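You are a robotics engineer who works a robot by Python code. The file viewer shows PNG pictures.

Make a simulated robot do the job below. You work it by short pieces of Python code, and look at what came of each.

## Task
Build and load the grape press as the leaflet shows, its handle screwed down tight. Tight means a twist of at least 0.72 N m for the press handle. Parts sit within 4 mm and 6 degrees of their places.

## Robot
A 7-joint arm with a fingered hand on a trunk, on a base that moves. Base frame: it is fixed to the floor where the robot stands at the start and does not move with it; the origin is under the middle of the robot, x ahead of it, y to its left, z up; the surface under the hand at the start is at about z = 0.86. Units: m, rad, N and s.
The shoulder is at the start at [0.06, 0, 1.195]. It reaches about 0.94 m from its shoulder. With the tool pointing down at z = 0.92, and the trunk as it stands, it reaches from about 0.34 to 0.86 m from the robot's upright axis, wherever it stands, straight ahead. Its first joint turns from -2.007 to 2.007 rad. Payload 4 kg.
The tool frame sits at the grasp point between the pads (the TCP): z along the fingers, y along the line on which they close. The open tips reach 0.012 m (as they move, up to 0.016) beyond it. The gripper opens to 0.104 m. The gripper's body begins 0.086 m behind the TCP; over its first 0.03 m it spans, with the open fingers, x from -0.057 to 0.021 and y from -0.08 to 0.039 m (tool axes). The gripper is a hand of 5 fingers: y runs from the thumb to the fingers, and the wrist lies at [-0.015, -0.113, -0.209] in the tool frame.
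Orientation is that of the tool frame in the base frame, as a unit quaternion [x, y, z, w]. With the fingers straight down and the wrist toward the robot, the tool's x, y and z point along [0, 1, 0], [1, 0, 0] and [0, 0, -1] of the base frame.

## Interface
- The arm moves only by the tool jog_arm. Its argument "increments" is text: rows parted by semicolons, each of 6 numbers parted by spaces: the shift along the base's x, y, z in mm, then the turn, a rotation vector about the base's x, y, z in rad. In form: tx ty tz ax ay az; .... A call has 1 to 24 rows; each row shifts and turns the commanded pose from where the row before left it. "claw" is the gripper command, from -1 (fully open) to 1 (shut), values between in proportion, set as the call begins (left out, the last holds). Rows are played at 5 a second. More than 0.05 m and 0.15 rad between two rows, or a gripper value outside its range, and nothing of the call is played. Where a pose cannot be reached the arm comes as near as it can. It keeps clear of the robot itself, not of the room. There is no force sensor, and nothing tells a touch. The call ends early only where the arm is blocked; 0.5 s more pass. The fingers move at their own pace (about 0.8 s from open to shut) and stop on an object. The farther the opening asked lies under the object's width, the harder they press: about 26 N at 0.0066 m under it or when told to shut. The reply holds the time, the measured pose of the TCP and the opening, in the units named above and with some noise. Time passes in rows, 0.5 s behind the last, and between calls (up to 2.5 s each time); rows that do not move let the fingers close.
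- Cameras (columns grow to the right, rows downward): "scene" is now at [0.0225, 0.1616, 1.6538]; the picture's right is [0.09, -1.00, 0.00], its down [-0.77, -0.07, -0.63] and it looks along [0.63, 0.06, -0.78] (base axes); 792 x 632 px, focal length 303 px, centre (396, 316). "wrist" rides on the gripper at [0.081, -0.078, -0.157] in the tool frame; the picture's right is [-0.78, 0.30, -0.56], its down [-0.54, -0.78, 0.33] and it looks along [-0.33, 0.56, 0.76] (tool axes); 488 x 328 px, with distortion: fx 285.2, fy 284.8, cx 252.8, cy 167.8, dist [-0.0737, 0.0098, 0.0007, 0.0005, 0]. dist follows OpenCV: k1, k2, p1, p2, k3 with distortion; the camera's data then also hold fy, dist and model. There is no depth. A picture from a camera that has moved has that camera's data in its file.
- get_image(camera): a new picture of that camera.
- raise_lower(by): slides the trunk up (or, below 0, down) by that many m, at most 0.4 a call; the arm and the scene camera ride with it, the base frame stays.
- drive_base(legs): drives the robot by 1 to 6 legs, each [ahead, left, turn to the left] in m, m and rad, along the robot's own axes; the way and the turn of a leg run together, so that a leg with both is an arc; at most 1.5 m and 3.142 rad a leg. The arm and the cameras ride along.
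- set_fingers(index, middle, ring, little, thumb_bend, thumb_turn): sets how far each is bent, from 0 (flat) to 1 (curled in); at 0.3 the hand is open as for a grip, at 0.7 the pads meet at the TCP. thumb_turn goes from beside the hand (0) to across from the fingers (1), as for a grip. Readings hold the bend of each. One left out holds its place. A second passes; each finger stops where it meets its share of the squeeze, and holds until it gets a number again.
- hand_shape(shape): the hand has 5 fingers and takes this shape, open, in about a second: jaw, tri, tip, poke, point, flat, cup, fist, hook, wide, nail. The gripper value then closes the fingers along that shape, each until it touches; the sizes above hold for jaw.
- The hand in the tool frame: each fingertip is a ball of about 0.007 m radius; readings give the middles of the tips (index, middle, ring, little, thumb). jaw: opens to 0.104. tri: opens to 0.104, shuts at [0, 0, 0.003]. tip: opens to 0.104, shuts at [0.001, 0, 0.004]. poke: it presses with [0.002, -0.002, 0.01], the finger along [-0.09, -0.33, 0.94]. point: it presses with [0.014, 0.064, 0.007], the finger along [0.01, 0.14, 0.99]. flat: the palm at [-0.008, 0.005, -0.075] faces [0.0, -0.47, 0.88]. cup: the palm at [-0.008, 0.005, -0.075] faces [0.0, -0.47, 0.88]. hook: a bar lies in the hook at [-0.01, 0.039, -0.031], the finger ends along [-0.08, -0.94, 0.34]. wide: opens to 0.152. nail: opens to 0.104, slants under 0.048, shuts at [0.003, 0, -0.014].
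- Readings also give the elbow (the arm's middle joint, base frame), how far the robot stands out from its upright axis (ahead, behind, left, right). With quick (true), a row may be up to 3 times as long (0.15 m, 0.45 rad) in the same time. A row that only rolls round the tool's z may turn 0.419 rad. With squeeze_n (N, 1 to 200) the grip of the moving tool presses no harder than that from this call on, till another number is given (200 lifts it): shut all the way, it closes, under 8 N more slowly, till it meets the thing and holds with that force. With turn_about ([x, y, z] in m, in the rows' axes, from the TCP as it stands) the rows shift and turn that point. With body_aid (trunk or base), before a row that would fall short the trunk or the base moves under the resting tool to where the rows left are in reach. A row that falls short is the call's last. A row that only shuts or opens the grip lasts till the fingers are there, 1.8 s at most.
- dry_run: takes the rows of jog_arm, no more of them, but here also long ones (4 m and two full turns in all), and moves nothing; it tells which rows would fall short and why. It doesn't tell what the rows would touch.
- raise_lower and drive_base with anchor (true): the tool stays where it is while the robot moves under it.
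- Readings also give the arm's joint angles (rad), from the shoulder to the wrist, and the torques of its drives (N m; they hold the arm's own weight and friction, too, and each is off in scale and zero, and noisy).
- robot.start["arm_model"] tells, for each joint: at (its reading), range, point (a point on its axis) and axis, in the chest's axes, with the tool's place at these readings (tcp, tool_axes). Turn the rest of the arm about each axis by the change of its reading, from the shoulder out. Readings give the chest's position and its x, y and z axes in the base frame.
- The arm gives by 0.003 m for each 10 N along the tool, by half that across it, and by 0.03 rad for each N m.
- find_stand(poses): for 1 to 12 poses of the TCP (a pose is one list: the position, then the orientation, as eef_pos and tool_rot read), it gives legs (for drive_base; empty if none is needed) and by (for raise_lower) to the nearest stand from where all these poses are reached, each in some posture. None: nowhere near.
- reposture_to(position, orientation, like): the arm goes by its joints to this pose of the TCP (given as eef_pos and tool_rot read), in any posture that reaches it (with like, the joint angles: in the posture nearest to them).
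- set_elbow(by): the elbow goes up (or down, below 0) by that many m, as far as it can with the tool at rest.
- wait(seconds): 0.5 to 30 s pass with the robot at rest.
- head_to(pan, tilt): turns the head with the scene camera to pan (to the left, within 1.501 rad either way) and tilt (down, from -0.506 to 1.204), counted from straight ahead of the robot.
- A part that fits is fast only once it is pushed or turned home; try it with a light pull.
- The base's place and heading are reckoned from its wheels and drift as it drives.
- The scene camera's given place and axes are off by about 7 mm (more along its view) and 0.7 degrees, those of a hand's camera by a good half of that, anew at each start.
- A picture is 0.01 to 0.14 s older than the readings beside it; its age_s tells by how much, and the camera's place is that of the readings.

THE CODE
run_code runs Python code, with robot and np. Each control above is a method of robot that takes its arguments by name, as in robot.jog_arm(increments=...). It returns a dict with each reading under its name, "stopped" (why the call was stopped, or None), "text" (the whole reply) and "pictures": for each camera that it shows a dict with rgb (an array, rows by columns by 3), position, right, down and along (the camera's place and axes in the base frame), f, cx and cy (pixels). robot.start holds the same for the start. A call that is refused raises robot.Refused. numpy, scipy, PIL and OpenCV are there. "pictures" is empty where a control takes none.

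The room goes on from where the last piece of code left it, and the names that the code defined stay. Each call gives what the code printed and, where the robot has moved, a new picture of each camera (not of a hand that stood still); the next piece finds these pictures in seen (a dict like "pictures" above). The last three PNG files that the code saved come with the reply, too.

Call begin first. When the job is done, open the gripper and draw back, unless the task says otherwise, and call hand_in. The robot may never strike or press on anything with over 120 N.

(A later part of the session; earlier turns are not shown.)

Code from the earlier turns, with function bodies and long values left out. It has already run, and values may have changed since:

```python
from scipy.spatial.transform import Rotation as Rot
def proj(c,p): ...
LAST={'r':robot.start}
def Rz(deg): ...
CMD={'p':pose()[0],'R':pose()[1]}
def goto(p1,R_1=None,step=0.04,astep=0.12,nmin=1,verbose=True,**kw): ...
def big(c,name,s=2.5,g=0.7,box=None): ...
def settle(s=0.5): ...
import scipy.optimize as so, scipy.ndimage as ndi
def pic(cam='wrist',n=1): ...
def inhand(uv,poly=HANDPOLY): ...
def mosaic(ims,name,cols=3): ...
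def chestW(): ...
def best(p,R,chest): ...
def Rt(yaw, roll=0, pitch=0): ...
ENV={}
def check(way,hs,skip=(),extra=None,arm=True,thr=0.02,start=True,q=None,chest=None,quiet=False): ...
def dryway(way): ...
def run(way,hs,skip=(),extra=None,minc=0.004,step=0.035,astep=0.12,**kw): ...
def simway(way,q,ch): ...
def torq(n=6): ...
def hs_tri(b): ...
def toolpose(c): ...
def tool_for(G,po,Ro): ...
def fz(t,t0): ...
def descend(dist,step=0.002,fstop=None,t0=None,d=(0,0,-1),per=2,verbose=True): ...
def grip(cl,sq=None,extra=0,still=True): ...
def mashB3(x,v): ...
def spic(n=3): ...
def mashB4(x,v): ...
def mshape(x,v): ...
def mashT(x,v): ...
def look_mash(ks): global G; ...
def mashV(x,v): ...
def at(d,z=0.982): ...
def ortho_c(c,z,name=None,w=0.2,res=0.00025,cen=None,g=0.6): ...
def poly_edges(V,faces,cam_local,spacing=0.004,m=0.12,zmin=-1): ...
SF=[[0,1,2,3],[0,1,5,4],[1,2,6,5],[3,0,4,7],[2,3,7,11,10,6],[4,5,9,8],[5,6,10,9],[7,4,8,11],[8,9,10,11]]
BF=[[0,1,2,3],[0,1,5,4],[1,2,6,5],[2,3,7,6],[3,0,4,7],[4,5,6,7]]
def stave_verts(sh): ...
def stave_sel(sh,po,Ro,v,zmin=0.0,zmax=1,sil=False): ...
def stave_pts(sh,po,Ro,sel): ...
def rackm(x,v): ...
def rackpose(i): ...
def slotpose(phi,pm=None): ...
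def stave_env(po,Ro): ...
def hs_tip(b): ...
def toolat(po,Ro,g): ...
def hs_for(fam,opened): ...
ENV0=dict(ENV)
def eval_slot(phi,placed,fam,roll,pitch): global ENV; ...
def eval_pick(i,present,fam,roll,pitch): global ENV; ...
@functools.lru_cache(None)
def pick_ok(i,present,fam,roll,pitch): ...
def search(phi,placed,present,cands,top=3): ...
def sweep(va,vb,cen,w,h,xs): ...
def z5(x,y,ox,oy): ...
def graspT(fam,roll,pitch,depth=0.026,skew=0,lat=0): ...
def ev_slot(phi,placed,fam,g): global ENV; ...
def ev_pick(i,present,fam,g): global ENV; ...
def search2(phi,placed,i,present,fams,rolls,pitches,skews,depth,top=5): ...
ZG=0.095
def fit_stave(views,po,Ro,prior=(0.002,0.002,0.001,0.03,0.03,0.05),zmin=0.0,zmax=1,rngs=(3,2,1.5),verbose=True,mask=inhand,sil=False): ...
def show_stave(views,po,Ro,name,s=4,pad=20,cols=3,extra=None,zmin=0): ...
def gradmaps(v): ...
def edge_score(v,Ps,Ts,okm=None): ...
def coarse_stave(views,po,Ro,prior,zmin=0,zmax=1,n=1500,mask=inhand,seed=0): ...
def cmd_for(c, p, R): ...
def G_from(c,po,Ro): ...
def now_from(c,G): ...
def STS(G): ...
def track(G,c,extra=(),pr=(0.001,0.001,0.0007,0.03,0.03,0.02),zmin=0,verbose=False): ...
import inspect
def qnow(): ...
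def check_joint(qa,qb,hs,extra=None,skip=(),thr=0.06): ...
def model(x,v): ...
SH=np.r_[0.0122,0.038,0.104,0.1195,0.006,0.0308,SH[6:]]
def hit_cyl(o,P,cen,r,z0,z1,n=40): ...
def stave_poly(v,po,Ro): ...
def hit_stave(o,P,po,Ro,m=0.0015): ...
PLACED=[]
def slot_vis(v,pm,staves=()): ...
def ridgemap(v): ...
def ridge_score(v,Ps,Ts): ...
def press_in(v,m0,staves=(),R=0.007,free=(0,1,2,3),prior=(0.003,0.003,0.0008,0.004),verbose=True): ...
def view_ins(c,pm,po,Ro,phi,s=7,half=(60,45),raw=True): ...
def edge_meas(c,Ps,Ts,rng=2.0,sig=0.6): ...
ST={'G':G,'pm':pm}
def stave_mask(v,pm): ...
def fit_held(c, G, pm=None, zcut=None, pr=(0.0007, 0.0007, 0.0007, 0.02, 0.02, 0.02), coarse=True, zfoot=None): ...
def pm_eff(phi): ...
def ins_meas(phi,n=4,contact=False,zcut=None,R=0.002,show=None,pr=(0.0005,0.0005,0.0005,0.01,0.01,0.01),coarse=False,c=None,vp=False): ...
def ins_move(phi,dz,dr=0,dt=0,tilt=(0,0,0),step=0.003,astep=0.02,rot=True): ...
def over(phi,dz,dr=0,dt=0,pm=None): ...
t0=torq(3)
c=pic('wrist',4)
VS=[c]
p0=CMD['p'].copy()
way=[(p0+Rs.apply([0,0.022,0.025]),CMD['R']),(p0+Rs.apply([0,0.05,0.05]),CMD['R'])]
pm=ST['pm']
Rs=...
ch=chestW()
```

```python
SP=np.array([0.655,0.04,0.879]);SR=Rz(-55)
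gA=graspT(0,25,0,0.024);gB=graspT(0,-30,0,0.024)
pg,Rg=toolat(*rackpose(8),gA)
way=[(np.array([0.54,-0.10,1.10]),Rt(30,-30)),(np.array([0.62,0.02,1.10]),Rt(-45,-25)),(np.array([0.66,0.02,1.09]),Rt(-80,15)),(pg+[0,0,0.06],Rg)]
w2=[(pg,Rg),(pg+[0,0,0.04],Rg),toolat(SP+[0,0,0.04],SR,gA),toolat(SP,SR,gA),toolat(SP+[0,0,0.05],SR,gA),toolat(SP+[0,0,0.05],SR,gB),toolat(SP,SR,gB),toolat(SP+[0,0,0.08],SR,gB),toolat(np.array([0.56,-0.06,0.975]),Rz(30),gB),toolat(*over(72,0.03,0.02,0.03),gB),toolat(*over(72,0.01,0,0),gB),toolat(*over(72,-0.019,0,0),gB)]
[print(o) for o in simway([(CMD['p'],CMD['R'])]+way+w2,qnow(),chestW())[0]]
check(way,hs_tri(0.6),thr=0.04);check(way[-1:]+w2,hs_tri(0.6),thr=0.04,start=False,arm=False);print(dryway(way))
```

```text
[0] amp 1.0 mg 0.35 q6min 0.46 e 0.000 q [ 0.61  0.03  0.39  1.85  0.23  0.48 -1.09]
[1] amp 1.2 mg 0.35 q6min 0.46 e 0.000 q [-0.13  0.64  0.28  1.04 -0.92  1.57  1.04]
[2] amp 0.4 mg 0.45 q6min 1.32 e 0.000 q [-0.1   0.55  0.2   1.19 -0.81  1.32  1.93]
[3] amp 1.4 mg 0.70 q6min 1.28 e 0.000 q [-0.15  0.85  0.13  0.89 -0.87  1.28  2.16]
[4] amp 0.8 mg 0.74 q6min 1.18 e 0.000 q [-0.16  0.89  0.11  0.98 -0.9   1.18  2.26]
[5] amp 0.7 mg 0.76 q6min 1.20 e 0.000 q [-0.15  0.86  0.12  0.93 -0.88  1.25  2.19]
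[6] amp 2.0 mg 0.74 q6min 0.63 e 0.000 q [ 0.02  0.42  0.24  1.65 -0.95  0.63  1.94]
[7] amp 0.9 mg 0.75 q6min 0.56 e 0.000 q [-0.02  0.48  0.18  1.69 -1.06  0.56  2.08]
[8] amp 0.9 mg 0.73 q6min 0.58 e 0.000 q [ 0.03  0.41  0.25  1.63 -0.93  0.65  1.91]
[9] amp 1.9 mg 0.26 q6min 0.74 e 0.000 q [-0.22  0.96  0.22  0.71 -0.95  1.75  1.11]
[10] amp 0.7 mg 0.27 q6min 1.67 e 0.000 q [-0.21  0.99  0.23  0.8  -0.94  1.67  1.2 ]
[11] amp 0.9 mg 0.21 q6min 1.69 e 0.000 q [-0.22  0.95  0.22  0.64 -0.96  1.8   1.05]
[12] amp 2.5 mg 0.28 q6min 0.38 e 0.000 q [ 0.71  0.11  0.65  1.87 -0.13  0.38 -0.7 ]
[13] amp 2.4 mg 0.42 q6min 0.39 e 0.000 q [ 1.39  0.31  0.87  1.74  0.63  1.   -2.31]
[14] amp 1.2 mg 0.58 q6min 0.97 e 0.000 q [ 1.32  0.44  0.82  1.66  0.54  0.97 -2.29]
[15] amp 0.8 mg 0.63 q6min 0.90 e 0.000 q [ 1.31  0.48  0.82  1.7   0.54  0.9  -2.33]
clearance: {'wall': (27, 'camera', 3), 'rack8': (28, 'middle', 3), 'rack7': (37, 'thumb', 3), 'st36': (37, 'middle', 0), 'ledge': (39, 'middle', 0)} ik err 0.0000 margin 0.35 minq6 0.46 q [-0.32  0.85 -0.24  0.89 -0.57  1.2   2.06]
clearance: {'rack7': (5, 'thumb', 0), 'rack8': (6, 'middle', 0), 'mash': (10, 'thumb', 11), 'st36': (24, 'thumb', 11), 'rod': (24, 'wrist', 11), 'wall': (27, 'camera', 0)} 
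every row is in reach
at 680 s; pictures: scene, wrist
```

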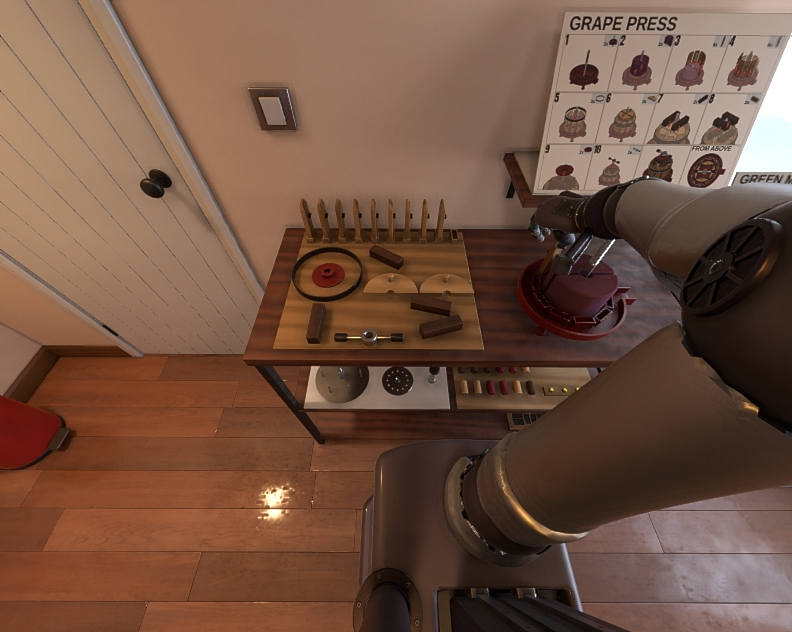

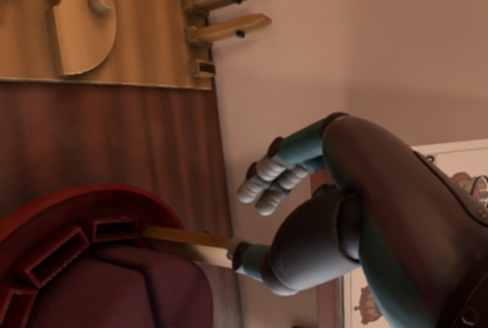

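```python
SR=Rz(-45)
def see_stave(po,Ro,zmin=0.0,pr=(0.002,0.002,0.001,0.008,0.008,0.02),show='a.png',n=3,others=()):
    c=pic('wrist',n)
    po1,Ro1,inf=fit_held(c,G_from(c,po,Ro),None,zcut=po[2]+zmin,pr=pr)
    print('  stave shift',np.round(Ro.inv().apply(po1+Ro1.apply([0,0,0.094])-po-Ro.apply([0,0,0.094]))*1000,1),'rot',np.round(np.degrees((Ro.inv()*Ro1).as_rotvec()),1),inf)
    if show: show_stave([c],po1,Ro1,show,s=6,pad=25)
    return c,po1,Ro1
run(way,hs_tri(0.58),step=0.025,astep=0.1,claw=0.42)
run([(pg+[0,0,0.035],Rg)],hs_tri(0.58),step=0.005);settle()
c,po,Ro=see_stave(*rackpose(8),zmin=0.012)
```

```text
clearance: {} ik err 0.0000 margin 0.35 minq6 0.46 q [-0.32  0.85 -0.24  0.89 -0.57  1.2   2.06]
 cmd [0.7556 0.0137 1.0362] err mm [-1.5 -1.3  2.5] deg [-0.2  0.1  0.2] w 0.0319 q [-0.15  0.83  0.12  0.92 -0.87  1.27  2.16]
clearance: {'rack8': (12, 'middle', 0), 'rack7': (17, 'thumb', 0)} ik err 0.0000 margin 0.74 minq6 1.21 q [-0.19  0.86  0.05  0.94 -0.82  1.21  2.19]
 cmd [0.7556 0.0137 1.0112] err mm [-1.4  0.5 -1.4] deg [-0.1 -0.1  0.3] w 0.0319 q [-0.16  0.85  0.11  0.96 -0.88  1.22  2.21]
  stave shift [-0.8 -0.2 -0.2] rot [-0.3  0.1  0.8] (41, 61, 0.16)
at 691 s; pictures: scene, wrist, a.png
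```

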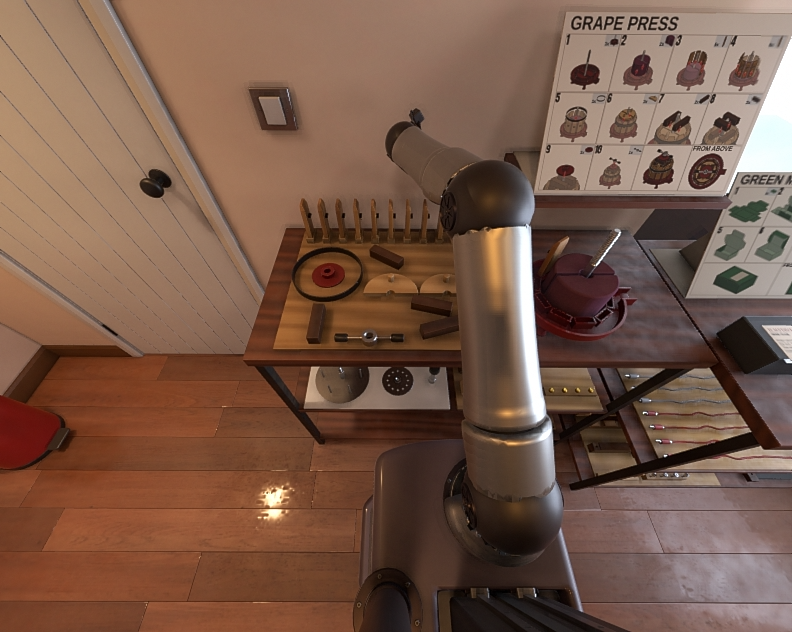

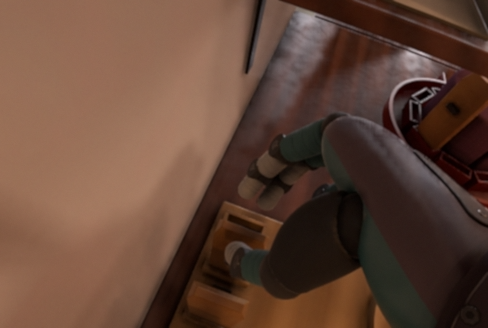

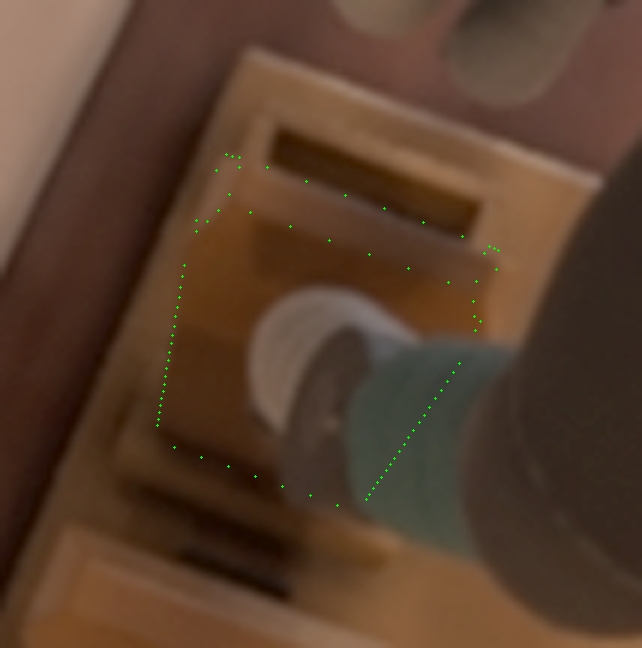

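```python
def take(c,po,Ro,g,sq=6,lift=0.025,zmin=0.012,name=None,dry=False):
    Rv=Rz(np.degrees(Ro.as_rotvec()[2]));gp=po+Ro.apply([0,0,0.094]);po0=np.r_[gp[:2],po[2]]
    pg,Rg=toolat(po0,Rv,g);pc,_=cmd_for(c,pg,Rg)
    up=CMD['p'][2]-pc[2]
    goto(pc+[0,0,up],Rg,step=0.003,astep=0.02,verbose=False);goto(pc,Rg,step=0.004,verbose=False)
    grip(0.6,still=False);settle()
    c,po,Ro=see_stave(po,Ro,zmin,pr=(0.001,0.001,0.001,0.005,0.005,0.015),show=None)
    G_=G_from(c,po,Ro);gp=G_[0]+G_[1].apply([0,0,0.094]);print('  grasp pt in tool',np.round(gp*1000,1))
    assert np.abs(gp-[0,0,0.0035]).max()<0.004
    if abs(gp[1])>0.0008: goto(CMD['p']+CMD['R'].apply([0,gp[1],0]),verbose=False);G_=(G_[0]-[0,gp[1],0],G_[1])
    grip(1,sq);t0=torq(1)
    goto(CMD['p']+[0,0,lift],step=0.003,verbose=False);settle();print('  F',round(fz(torq(1),t0),1))
    if name: ENV.pop(name,None);ENV0.pop(name,None)
    ST['G']=G_;ST['G0']=G_
    return retrack(pr=(0.001,0.0007,0.001,0.02,0.02,0.02))
def retrack(pr=(0.0007,0.0007,0.0007,0.015,0.015,0.015),show='a.png',coarse=True):
    c=pic('wrist',4);po,Ro,inf=fit_held(c,ST['G'],None,pr=pr,coarse=coarse);G_=G_from(c,po,Ro);ST.update(G=G_,c=c,po=po,Ro=Ro)
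    print('  t',LAST['r']['time'],'G',np.round(G_[0]*1000,1),'gp',np.round((G_[0]+G_[1].apply([0,0,0.094]))*1000,1),'rot vs grasp',np.round(np.degrees((ST['G0'][1].inv()*G_[1]).as_rotvec()),1),inf,'w',LAST['r']['gripper_width'])
    if show: show_stave([c],po,Ro,show,s=5,pad=25)
    return G_
G=take(c,po,Ro,gA,name='rack8')
```

```text
grip w 0.0195 [0.63, 0.63, 0.95, 0.97, 0.62, 1.0] [[9.4, 15.8, 4.1], [-8.6, 17.0, 4.7], [-25.0, -6.4, -55.8], [-36.3, -7.9, -62.7], [-0.1, -16.5, 3.0]]
  stave shift [0.7 1.4 0.6] rot [ 0.1  0.  -0.5] (41, 45, 0.19)
  grasp pt in tool [-0.4 -0.5  3.7]
grip w 0.0081 [0.68, 0.68, 1.0, 1.0, 0.66, 1.0] [[9.3, 9.1, 3.7], [-9.3, 9.9, 4.1], [-24.9, -5.9, -65.2], [-35.9, -6.4, -70.3], [0.1, -12.1, 3.2]]
  F 0.2
  t 700.7 G [-40.6  -3.   88.9] gp [-0.8 -1.1  3.7] rot vs grasp [0.2 0.7 0.4] (45, 57, 0.15) w 0.0081
at 701 s; pictures: scene, wrist, a.png
```

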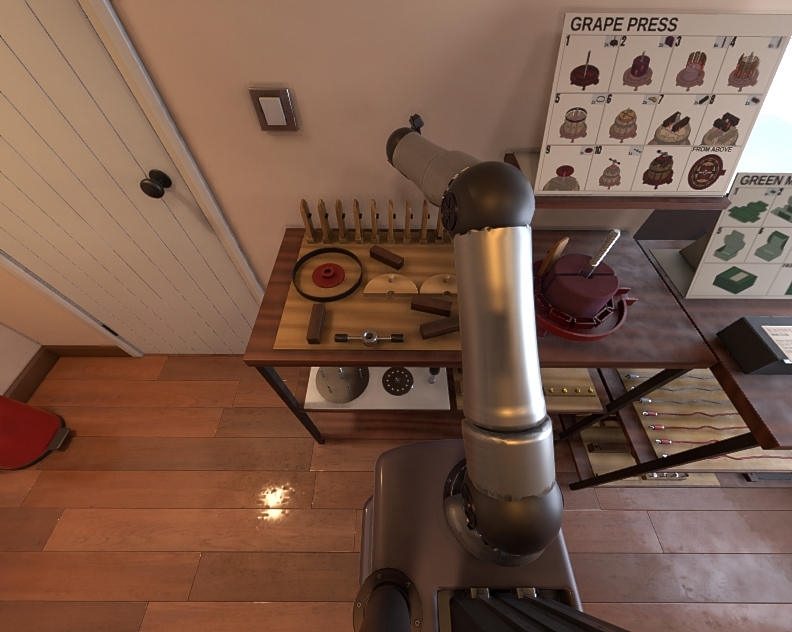

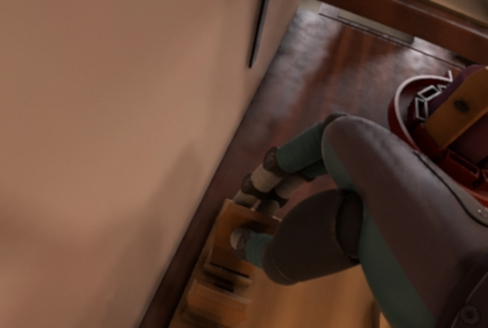

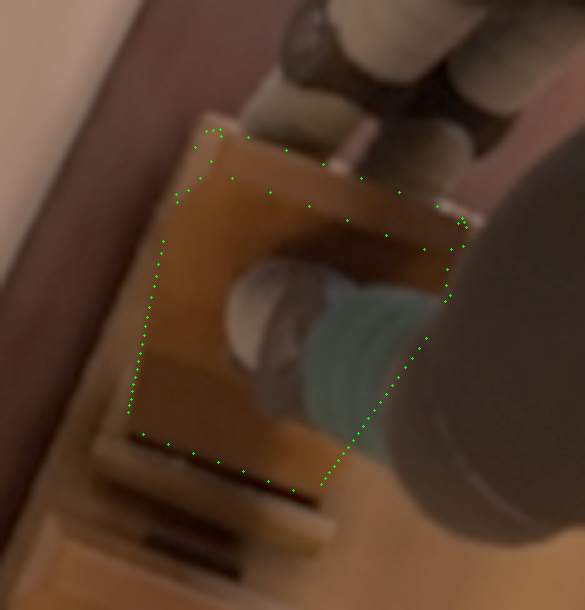

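```python
way=[(CMD['p']+[-0.05,0,0.01],CMD['R']),tool_for(G,SP+[0,0,0.035],SR),tool_for(G,SP+[0,0,0.012],SR)]
run(way,hs_tri(0.66),extra=STS(G),skip=('parts',),step=0.01,astep=0.06);settle()
G=retrack(show=None)
c=ST['c'];pc,Rc=cmd_for(c,*tool_for(G,SP+[0,0,0.006],SR));goto(pc,Rc,step=0.002,astep=0.01);t0=torq(2)
descend(0.012,0.001,fstop=1.5,t0=t0,per=1)
G=retrack(coarse=False);print(ST['po'],np.degrees((SR.inv()*ST['Ro']).as_rotvec()))
```

```text
clearance: {'table': (12, 'held', 2)} ik err 0.0000 margin 0.72 minq6 0.35 q [-0.14  0.44 -0.04  1.71 -0.81  0.35  1.72]
 cmd [0.6551 0.0387 0.9887] err mm [-0.9  1.2  1.5] deg [ 0.1 -0.   0.2] w 0.0081 q [ 0.06  0.44  0.21  1.72 -1.01  0.42  1.85]
  t 706.1 G [-39.9  -3.3  88.6] gp [-0.8 -1.4  3.2] rot vs grasp [0.5 0.8 1.1] (49, 52, 0.15) w 0.0081
 cmd [0.6564 0.0367 0.9816] err mm [-0.4  0.   0.2] deg [-0.3 -0.2  0.2] w 0.0081 q [ 0.04  0.45  0.19  1.72 -1.04  0.42  1.89]
descent (mm,F,dz): [(1.0, 0.4, np.float64(-0.8)), (2.0, 0.1, np.float64(0.0)), (3.0, 0.5, np.float64(1.2)), (4.0, 0.2, np.float64(-0.9)), (5.0, 0.9, np.float64(0.5)), (6.0, 1.9, np.float64(1.3))]
  t 711.4 G [-39.8  -3.7  88.2] gp [-0.5 -1.4  2.9] rot vs grasp [0.5 0.9 1.3] (48, 52, 0.12) w 0.0081
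[0.6556 0.0382 0.8805] [-0.0061 -0.1937  0.445 ]
at 711 s; pictures: scene, wrist, a.png
```

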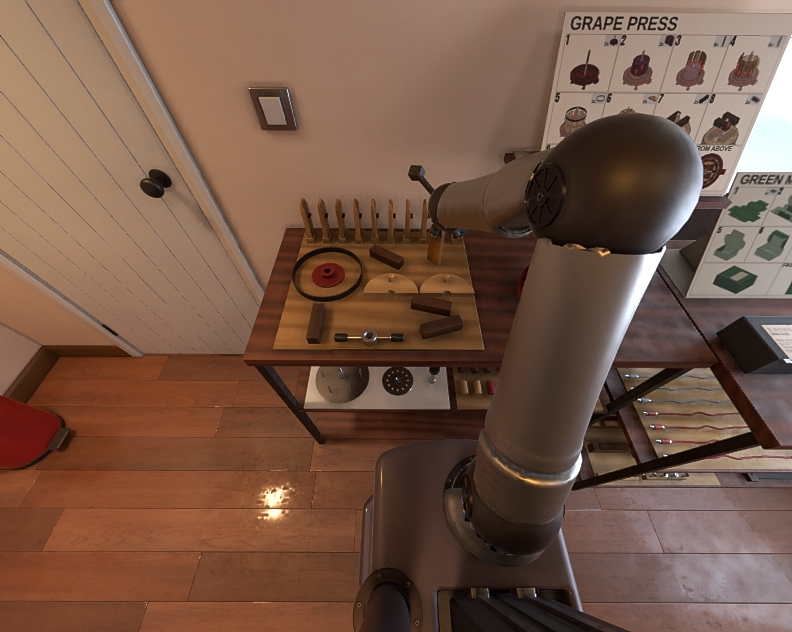

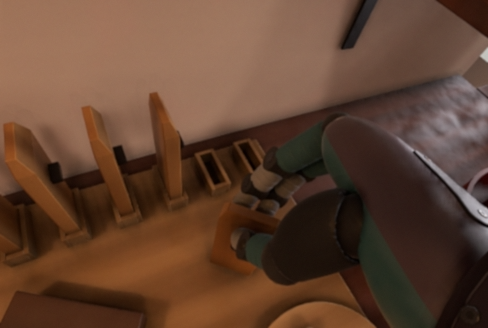

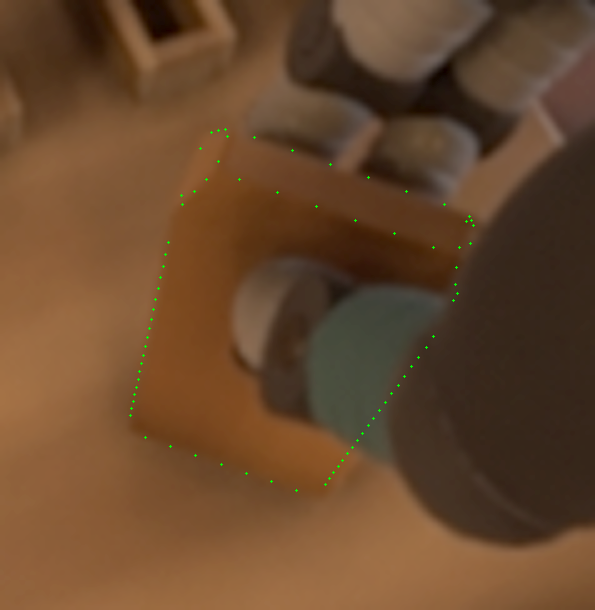

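```python
po,Ro=np.r_[ST['po'][:2],0.879],Rz(np.degrees(ST['Ro'].as_rotvec()[2]))
grip(1,3);grip(0.55);grip(0.2)
c,po1,Ro1=see_stave(po,Ro,show=None)
ENV['st']=stave_env(po,Ro)
run([(CMD['p']+[0,0,0.05],CMD['R'])],hs_tri(0.54),step=0.005)
pg,Rg=toolat(po,Ro,gB)
run([(pg+[0,0,0.05],Rg),(pg+[0,0,0.04],Rg)],hs_tri(0.54),step=0.01,astep=0.07);settle()
c,po,Ro=see_stave(po,Ro,pr=(0.002,0.002,0.0007,0.003,0.003,0.02))
```

```text
grip w 0.0073 [0.67, 0.67, 0.99, 1.0, 0.66, 1.0] [[9.2, 10.2, 3.4], [-8.9, 11.3, 4.0], [-25.1, -5.9, -61.5], [-37.1, -6.7, -67.5], [0.1, -12.1, 3.2]]
grip w 0.0207 [0.6, 0.6, 0.95, 0.96, 0.62, 1.0] [[8.3, 18.7, 4.3], [-7.7, 18.7, 3.2], [-24.8, -7.7, -56.0], [-36.3, -8.6, -62.7], [0.2, -19.8, 3.0]]
grip w 0.0381 [0.54, 0.54, 0.95, 0.96, 0.56, 1.0] [[8.2, 28.4, 4.8], [-9.2, 28.5, 4.3], [-24.8, -7.7, -56.0], [-36.3, -8.6, -62.7], [-0.7, -28.9, 2.9]]
  stave shift [3.5 0.9 0.7] rot [0.1 0.2 0.5] (41, 46, 0.22)
clearance: {'st': (12, 'ring', 0)} ik err 0.0000 margin 0.72 minq6 0.41 q [ 0.08  0.4   0.24  1.66 -0.86  0.51  1.69]
 cmd [0.6564 0.0367 1.0256] err mm [-1.4  1.1 -1.1] deg [-0.3 -0.3  0.3] w 0.0381 q [ 0.12  0.4   0.3   1.67 -0.91  0.51  1.72]
clearance: {'st': (18, 'index', 1)} ik err 0.0000 margin 0.45 minq6 0.52 q [-0.25  0.86  0.13  0.91 -0.89  1.54  1.05]
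 cmd [0.6568 0.0394 1.016 ] err mm [-1.4  0.7 -0.2] deg [-0.  -0.3  0.1] w 0.0381 q [-0.18  0.85  0.26  0.94 -0.99  1.56  1.09]
  stave shift [3.  3.4 0.1] rot [-0.   0.1  0.1] (77, 85, 0.15)
at 723 s; pictures: scene, wrist, a.png
```

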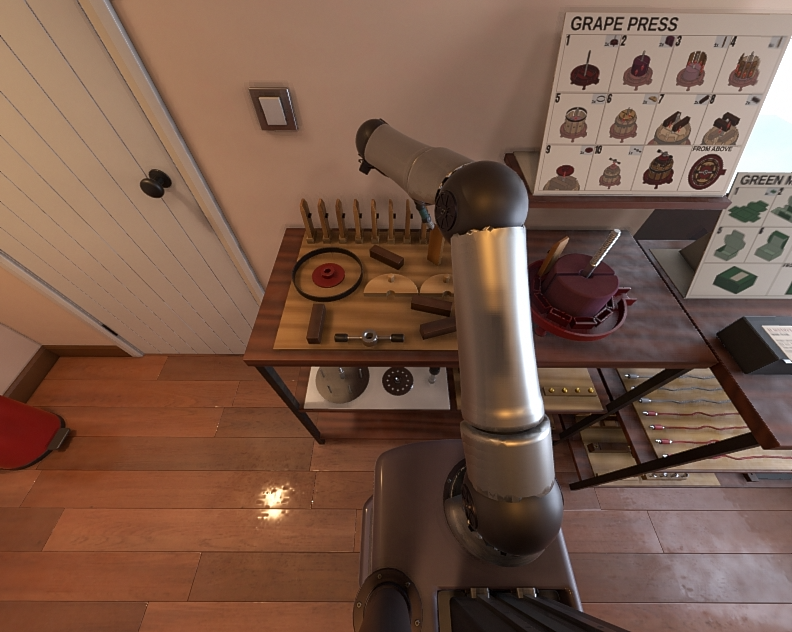

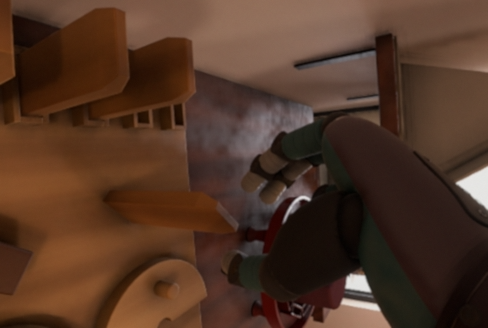

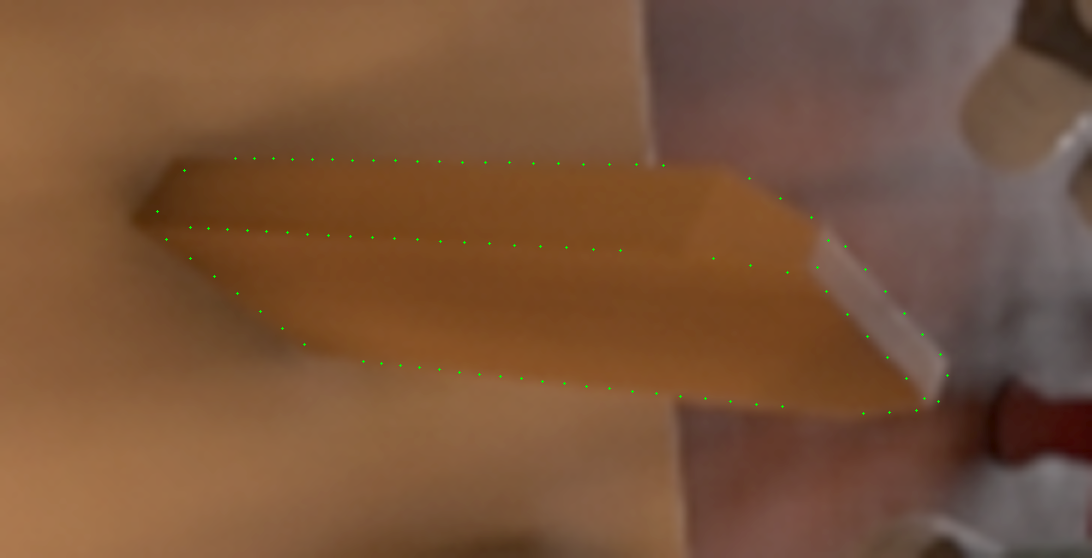

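```python
c,po,Ro=see_stave(po,Ro,pr=(0.001,0.001,0.0007,0.012,0.012,0.02),show=None)
G=take(c,po,Ro,gB,zmin=0,name='st',lift=0.03)
```

```text
stave shift [-0.2  0.7  0.1] rot [0.5 0.4 0.6] (81, 92, 0.14)
grip w 0.0217 [0.63, 0.63, 0.96, 0.97, 0.61, 1.0] [[8.3, 17.0, 4.1], [-7.7, 16.9, 4.3], [-25.1, -7.0, -57.4], [-35.7, -7.8, -63.6], [0.1, -17.1, 2.3]]
  stave shift [-0.6  0.2 -0.3] rot [ 0.   0.1 -0.2] (69, 78, 0.13)
  grasp pt in tool [-0.2  0.   4.7]
grip w 0.0094 [0.68, 0.68, 1.0, 1.0, 0.65, 1.0] [[8.7, 9.4, 4.2], [-9.1, 9.2, 4.4], [-24.6, -6.9, -63.1], [-36.0, -7.0, -67.9], [-0.1, -12.6, 3.4]]
  F -0.3
  t 735.1 G [49.  -2.9 84.9] gp [-0.7 -1.6  5.1] rot vs grasp [ 1.5 -0.1 -1.6] (65, 80, 0.14) w 0.0095
at 735 s; pictures: scene, wrist, a.png
```

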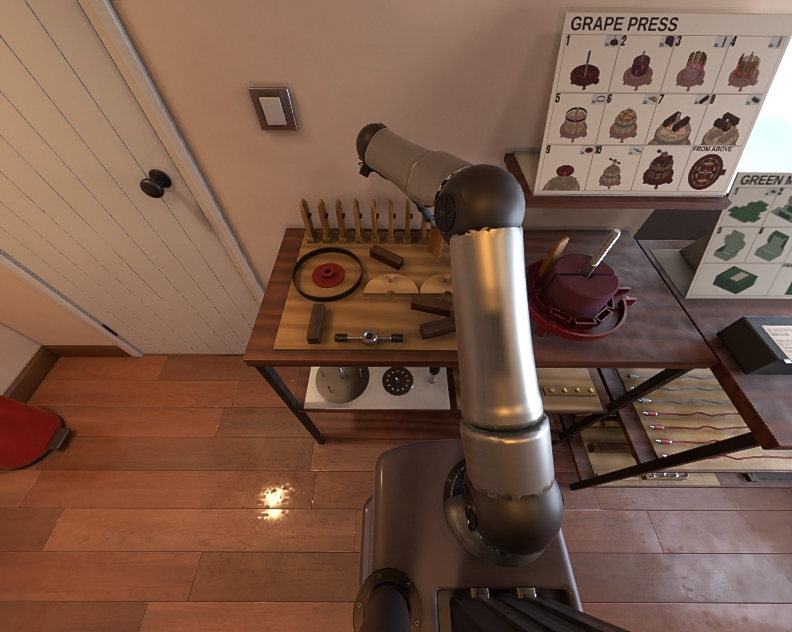

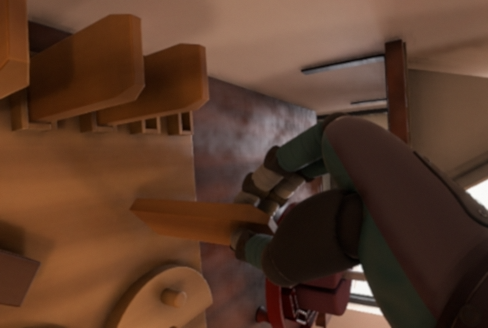

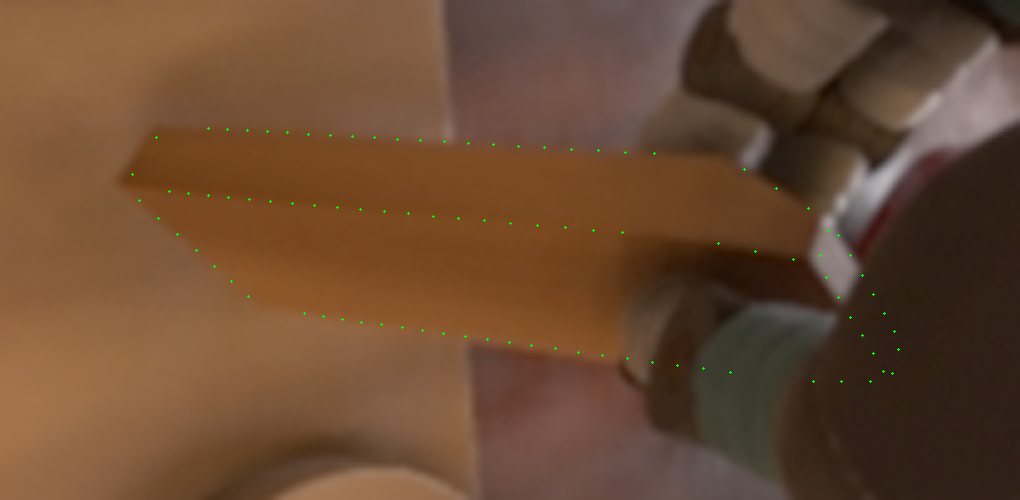

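```python
way=[(CMD['p']+[-0.01,0,0.05],CMD['R']),tool_for(G,np.array([0.56,-0.06,0.975]),Rz(30)),tool_for(G,*over(72,0.03,0.02,0.03,ST['pm'])),tool_for(G,*over(72,0.016,0.006,0.008,ST['pm']))]
run(way,hs_tri(0.66),extra=STS(G),skip=('parts',),step=0.012,astep=0.06);settle()
G=retrack(show=None)
e,er=ins_meas(72,R=0.006,show='a.png')
```

```text
clearance: {'mash': (10, 'held', 3), 'pan': (16, 'held', 3)} ik err 0.0000 margin 0.38 minq6 0.33 q [ 1.14  0.32  0.53  1.71  0.76  1.05 -2.47]
 cmd [ 0.5061 -0.1847  1.0507] err mm [-1.  -0.2 -1.9] deg [0.2 0.3 0.2] w 0.0095 q [ 1.37  0.39  0.84  1.71  0.62  0.99 -2.38]
  t 746.1 G [48.5 -6.4 85.7] gp [-0.1 -2.5  5.4] rot vs grasp [ 0.8  1.5 -4. ] (73, 80, 0.22) w 0.0095
  t 746.1 foot r,t,z [ 6.8  8.3 12.9] rot [-0.4  1.5 -2.7] (69, 80, 0.13) G [48.8 -6.5 85.6] gp [-0.1 -2.7  5.3] press [-5.7  0.3  0.4]
at 746 s; pictures: scene, wrist, a.png
```

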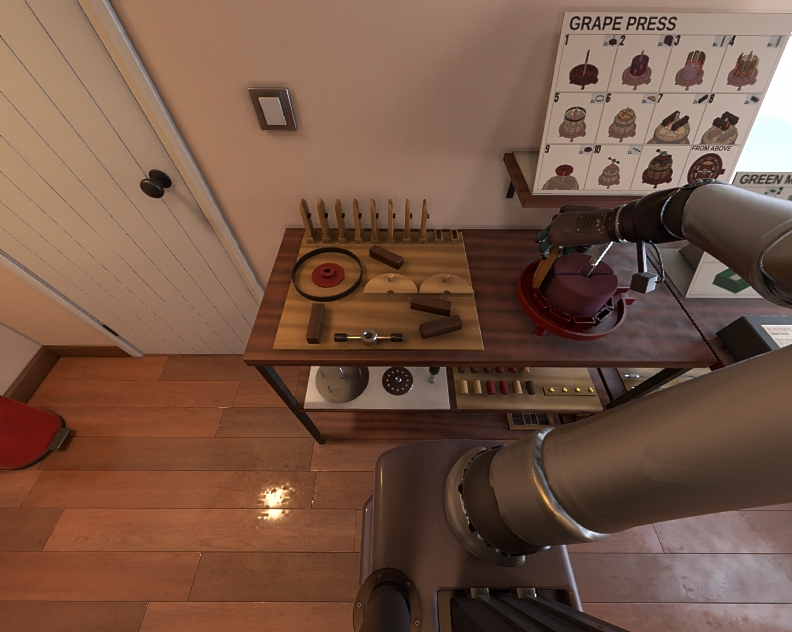

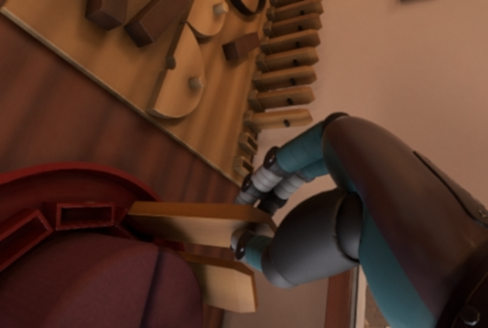

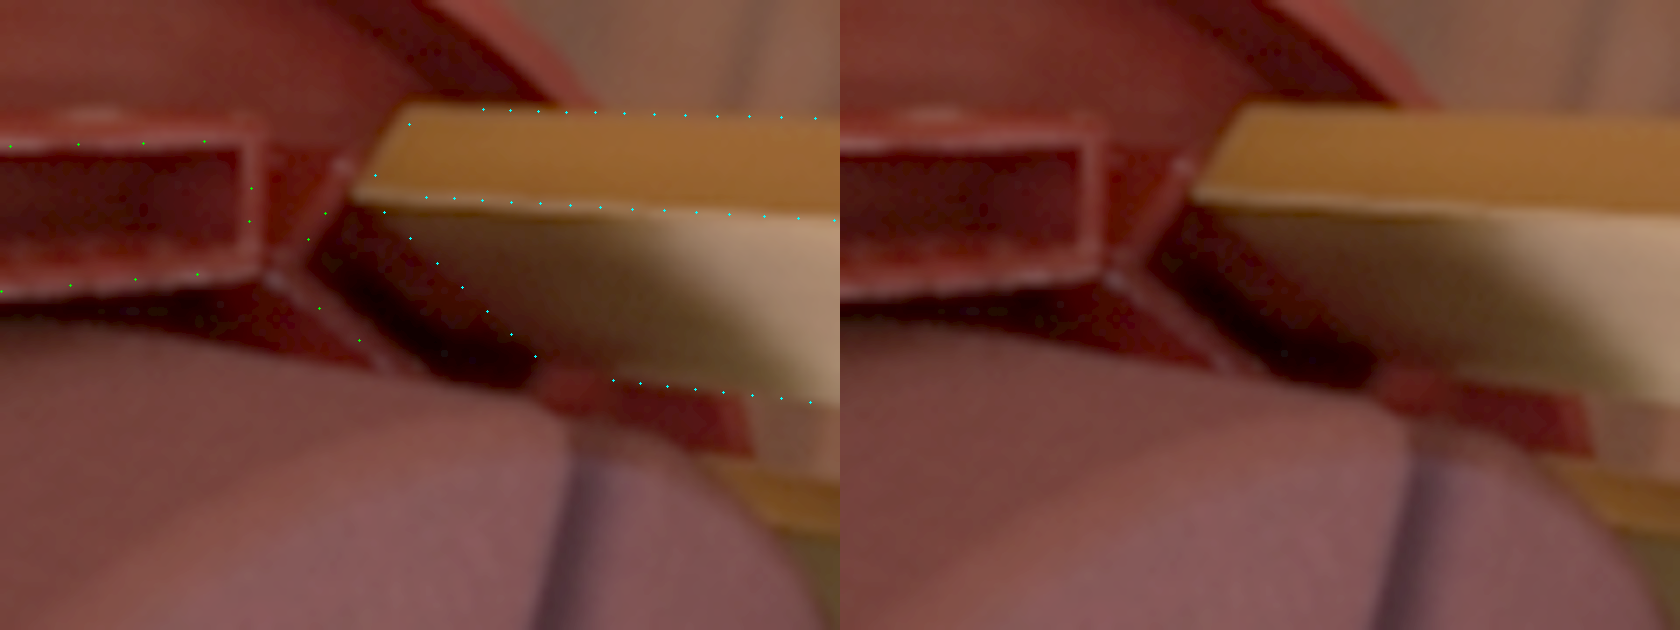

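```python
def stave_sel(sh,po,Ro,v,zmin=0.0,zmax=1,sil=False):
    V,L=stave_verts(sh);cl=Ro.inv().apply(v['position']-po);sel=[];uv=proj(v,po+Ro.apply(V))
    for (a,b),fr in poly_edges(V,SF,cl):
        if max(fr)<0.02: continue
        if min(fr)>0 and (sil or (min(a,b)>=4 and max(a,b)<=7)): continue
        l=np.linalg.norm(uv[a]-uv[b]);long_=np.linalg.norm(V[a]-V[b])>0.06
        if l<5: continue
        n=max(2,int((l-4)/(5 if long_ else 1.6)));m=min(0.35,2.2/l) if not long_ else 0.06
        for s in np.linspace(m,1-m,n):
            z=(V[a]*(1-s)+V[b]*s)[2]
            if zmin<=z<=zmax: sel.append((a,b,s))
    if cl[0]>sh[0]/2+0.003 and zmin<sh[6]<zmax:
        for (a,b),fr in poly_edges(L,BF,cl):
            if max(fr)>0 and min(fr)<=0:
                for s in((0.3,0.5,0.7) if np.linalg.norm(L[a]-L[b])>0.008 else (0.5,)): sel.append((a+12,b+12,s))
    return np.array(sel)
src=inspect.getsource(fit_held).replace("coarse=True,zfoot=None):","coarse=True,zfoot=None,rngs=None):").replace("for rng in(1.75,1.25,1.0):","for rng in (rngs or ((2.75,2,1.5,1.0) if coarse else (1.75,1.25,1.0))):")
exec(src)
c=ST['c']
for G_ in (ST['G0'],ST['G']):
    po,Ro,inf=fit_held(c,G_,ST['pm'],pr=(0.001,0.0007,0.001,0.025,0.025,0.025));G=G_from(c,po,Ro)
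    print(np.round(G[0]*1000,1),np.round((G[0]+G[1].apply([0,0,0.094]))*1000,1),np.round(np.degrees((ST['G0'][1].inv()*G[1]).as_rotvec()),1),inf)
show_stave([c],po,Ro,'a.png',s=8,pad=12)
```

```text
[48.9 -6.7 85.2] [ 0.2 -2.7  5. ] [ 0.8  1.5 -4. ] (109, 125, 0.25)
[49.2 -6.7 85.1] [ 0.1 -2.8  5. ] [ 1.1  1.5 -4.4] (111, 125, 0.18)
at 746 s; pictures: a.png
```

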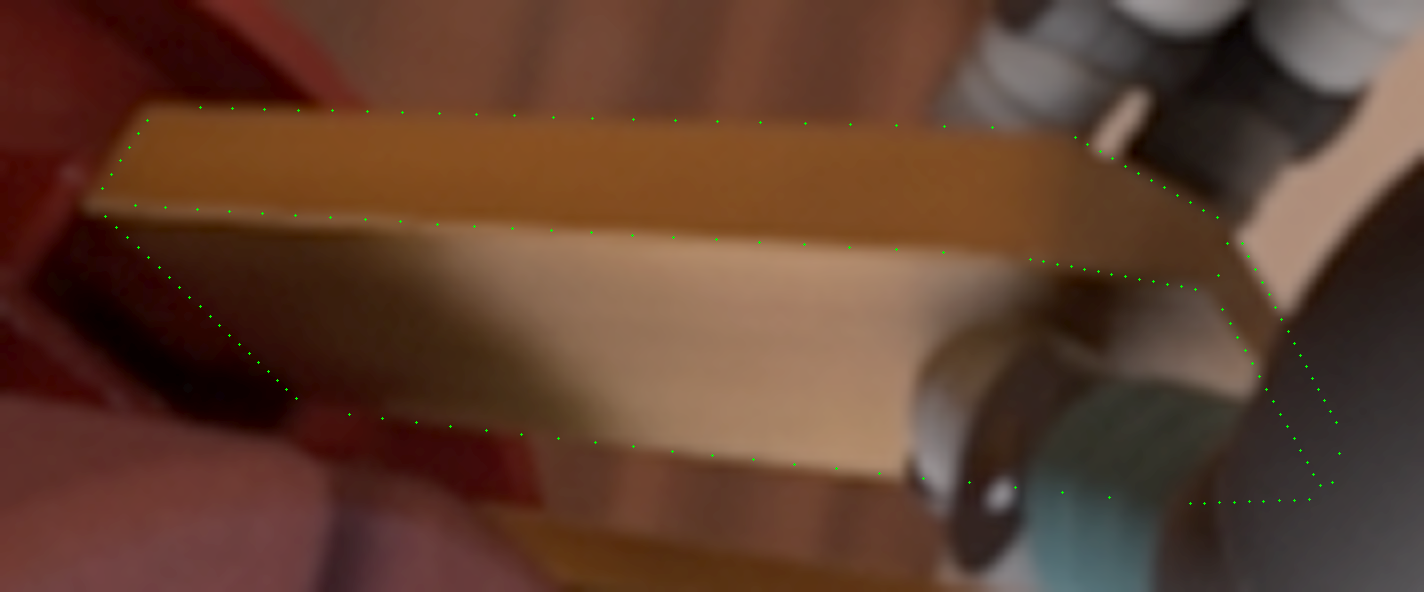

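```python
def edge_w(c,q,nn):
    g=0
    for im in c['em']:
        a=ndi.map_coordinates(im,[(q+nn)[:,1],(q+nn)[:,0]],order=3,mode='nearest',prefilter=False);b=ndi.map_coordinates(im,[(q-nn)[:,1],(q-nn)[:,0]],order=3,mode='nearest',prefilter=False);g=g+(a-b)**2
    return np.sqrt(g)
def fit_held(c,G,pm=None,zcut=None,pr=(0.0007,0.0007,0.0007,0.02,0.02,0.02),coarse=True,zfoot=None,rngs=None,dbg=False):
    po,Ro=now_from(c,G)
    sel=stave_sel(SH,po,Ro,c);Ps=stave_pts(SH,po,Ro,sel)[0];ok=~inhand(proj(c,Ps))
    if pm is not None:
        ok&=~hit_cyl(c['position'],Ps,pm[:2],0.0705,0.9,0.9945)&~hit_cyl(c['position'],Ps,pm[:2],0.010,0.9,1.115)
        for ph in PLACED: ok&=~hit_stave(c['position'],Ps,*slotpose(ph,pm))
    if zcut is not None: ok&=Ps[:,2]>zcut
    sel=sel[ok];gp=po+Ro.apply([0,0,ZG]);pr=np.array(pr)
    def T(x):
        R=Rot.from_rotvec(x[3:])*Ro;return gp+x[:3]-R.apply([0,0,ZG]),R
    def model(x,v): return stave_pts(SH,*T(x),sel)
    x=np.zeros(6)
    if coarse:
        loc=stave_pts(SH,np.zeros(3),Rot.identity(),sel);rg=np.random.default_rng(0)
        def f(x):
            p,R=T(x);M=R.as_matrix();return edge_score(c,loc[0]@M.T+p,loc[1]@M.T)-0.5*np.sum((x/pr)**2)
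        X=rg.normal(size=(400,6))*pr;X[0]=0;F=np.array([f(x) for x in X])
        for sc in(0.4,0.15):
            top=X[np.argsort(-F)[:6]];X=np.vstack([top,np.repeat(top,25,0)+rg.normal(size=(150,6))*pr*sc]);F=np.array([f(x) for x in X])
        x=X[F.argmax()]
    for rng in (rngs or ((2.75,2.25,1.75,1.25) if coarse else (2,1.5,1.25))):
        Ps,Ts=model(x,c);q,nn,ok,w=edge_meas(c,Ps,Ts,rng);w=np.clip(edge_w(c,q,nn)/25,0,1)[ok]
        def res(y):
            e=((proj(c,model(y,c)[0])-q)*nn).sum(1)[ok]/0.5
            ex=[] if zfoot is None else [(T(y)[0][2]-zfoot)/0.0002]
            return np.r_[w*e/np.sqrt(np.sqrt(1+e*e/4)),y/pr,ex]
        s=so.least_squares(res,x,x_scale=0.001);x=s.x
    e=((proj(c,model(x,c)[0])-q)*nn).sum(1)[ok]
    if dbg:
        for ab in sorted(set(map(tuple,sel[ok][:,:2].astype(int).tolist()))):
            m=(sel[ok][:,0]==ab[0])&(sel[ok][:,1]==ab[1]);print('   edge',ab,m.sum(),'res',np.round(e[m].mean(),2),'w',np.round(w[m].mean(),2),'n',np.round(nn[ok][m][0],1))
    po,Ro=T(x);return po,Ro,(int(ok.sum()),len(ok),round(float(np.sqrt((w*w*e*e).sum()/(w*w).sum())),2))
for G_ in (ST['G0'],ST['G']):
    po,Ro,inf=fit_held(c,G_,ST['pm'],pr=(0.001,0.0007,0.001,0.025,0.025,0.025),dbg=True);G=G_from(c,po,Ro)
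    print(np.round(G[0]*1000,1),np.round((G[0]+G[1].apply([0,0,0.094]))*1000,1),np.round(np.degrees((ST['G0'][1].inv()*G[1]).as_rotvec()),1),inf)
show_stave([c],po,Ro,'a.png',s=8,pad=12)
```

```text
edge (1, 2) 6 res -0.08 w 0.93 n [-0.8 -0.5]
   edge (1, 5) 21 res 0.04 w 0.83 n [-0.  1.]
   edge (2, 3) 15 res 1.04 w 0.28 n [-0.7  0.7]
   edge (2, 6) 21 res -0.01 w 1.0 n [-0.1  1. ]
   edge (3, 7) 18 res -0.02 w 0.75 n [-0.1  1. ]
   edge (5, 9) 13 res 0.24 w 0.88 n [-0.5  0.9]
   edge (6, 10) 12 res -0.32 w 0.84 n [-0.2  1. ]
   edge (8, 9) 5 res 0.11 w 1.0 n [ 0.9 -0.5]
   edge (9, 10) 1 res -0.32 w 0.15 n [-1.  -0.3]
   edge (10, 11) 3 res -0.19 w 1.0 n [-0.9  0.5]
[50.1 -7.6 84.5] [ 0.6 -2.9  4.7] [ 1.4  2.  -3.6] (115, 125, 0.45)
   edge (1, 2) 6 res -0.11 w 0.93 n [-0.8 -0.5]
   edge (1, 5) 21 res 0.0 w 0.83 n [-0.  1.]
   edge (2, 3) 14 res 0.77 w 0.31 n [-0.7  0.7]
   edge (2, 6) 22 res -0.09 w 1.0 n [-0.1  1. ]
   edge (3, 7) 19 res 0.01 w 0.74 n [-0.1  1. ]
   edge (5, 9) 12 res 0.3 w 0.91 n [-0.5  0.9]
   edge (6, 10) 12 res -0.24 w 0.85 n [-0.2  1. ]
   edge (8, 9) 6 res 0.1 w 1.0 n [ 0.9 -0.5]
   edge (9, 10) 1 res -0.43 w 0.15 n [-1.  -0.3]
   edge (10, 11) 3 res -0.16 w 1.0 n [-0.9  0.5]
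[50.  -7.6 84.5] [ 0.5 -3.   4.7] [ 1.4  2.  -3.9] (116, 125, 0.46)
at 746 s; pictures: a.png
```

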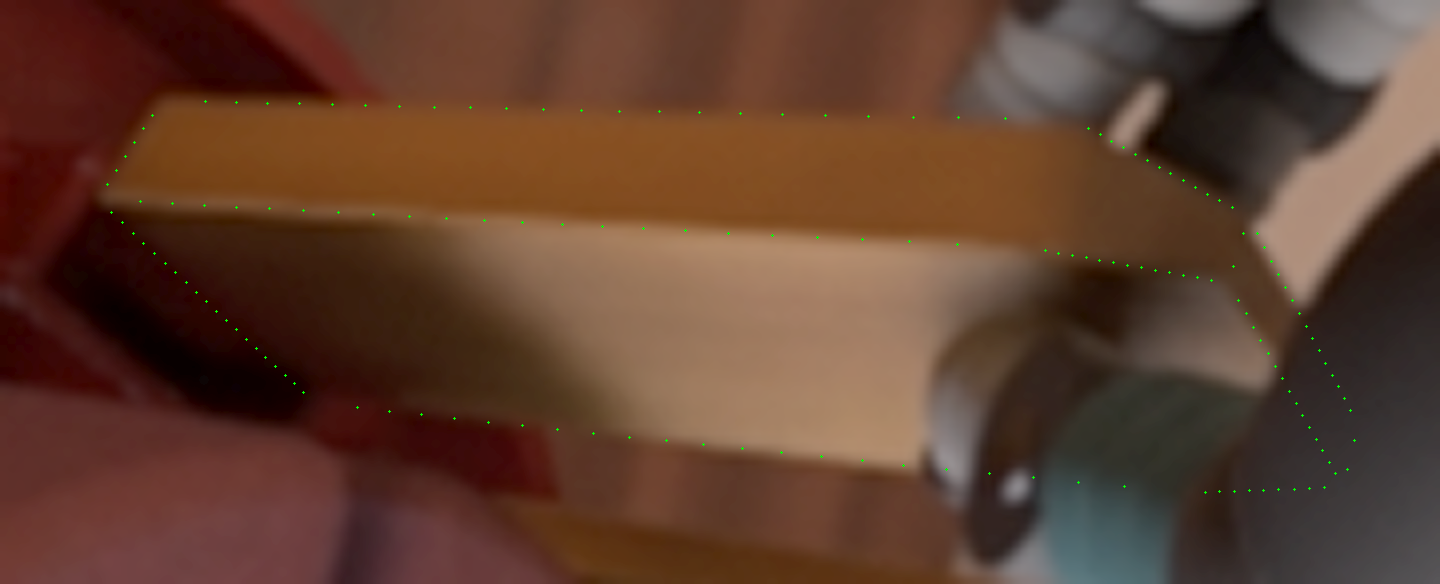

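```python
ST['zoff']=0.003;ST['G']=G
e,er=ins_meas(72)
ins_move(72,0.009,step=0.002,astep=0.01);settle();e,er=ins_meas(72)
ins_move(72,0.005,step=0.001,astep=0.01);settle();e,er=ins_meas(72,show='a.png')
```

```text
t 746.1 foot r,t,z [ 6.1  8.9 11.7] rot [ 0.1  2.  -2.3] (111, 127, 0.46) G [50.1 -7.6 84.4] gp [ 0.6 -3.   4.6] press [-5.6  0.3  0.3]
  t 748.4 foot r,t,z [2.8 2.2 8.8] rot [ 0.1 -1.4 -1.2] (100, 106, 0.45) G [50.3 -5.8 84.8] gp [ 1.2 -3.   4.7] press [-4.9 -1.  -0.2]
  t 750.1 foot r,t,z [-0.7  0.8  6.1] rot [0.6 0.6 0.7] (93, 103, 0.45) G [51.4 -7.2 83.8] gp [ 1.3 -3.2  4.3] press [-5.  -0.1  0.6]
at 750 s; pictures: scene, wrist, a.png
```

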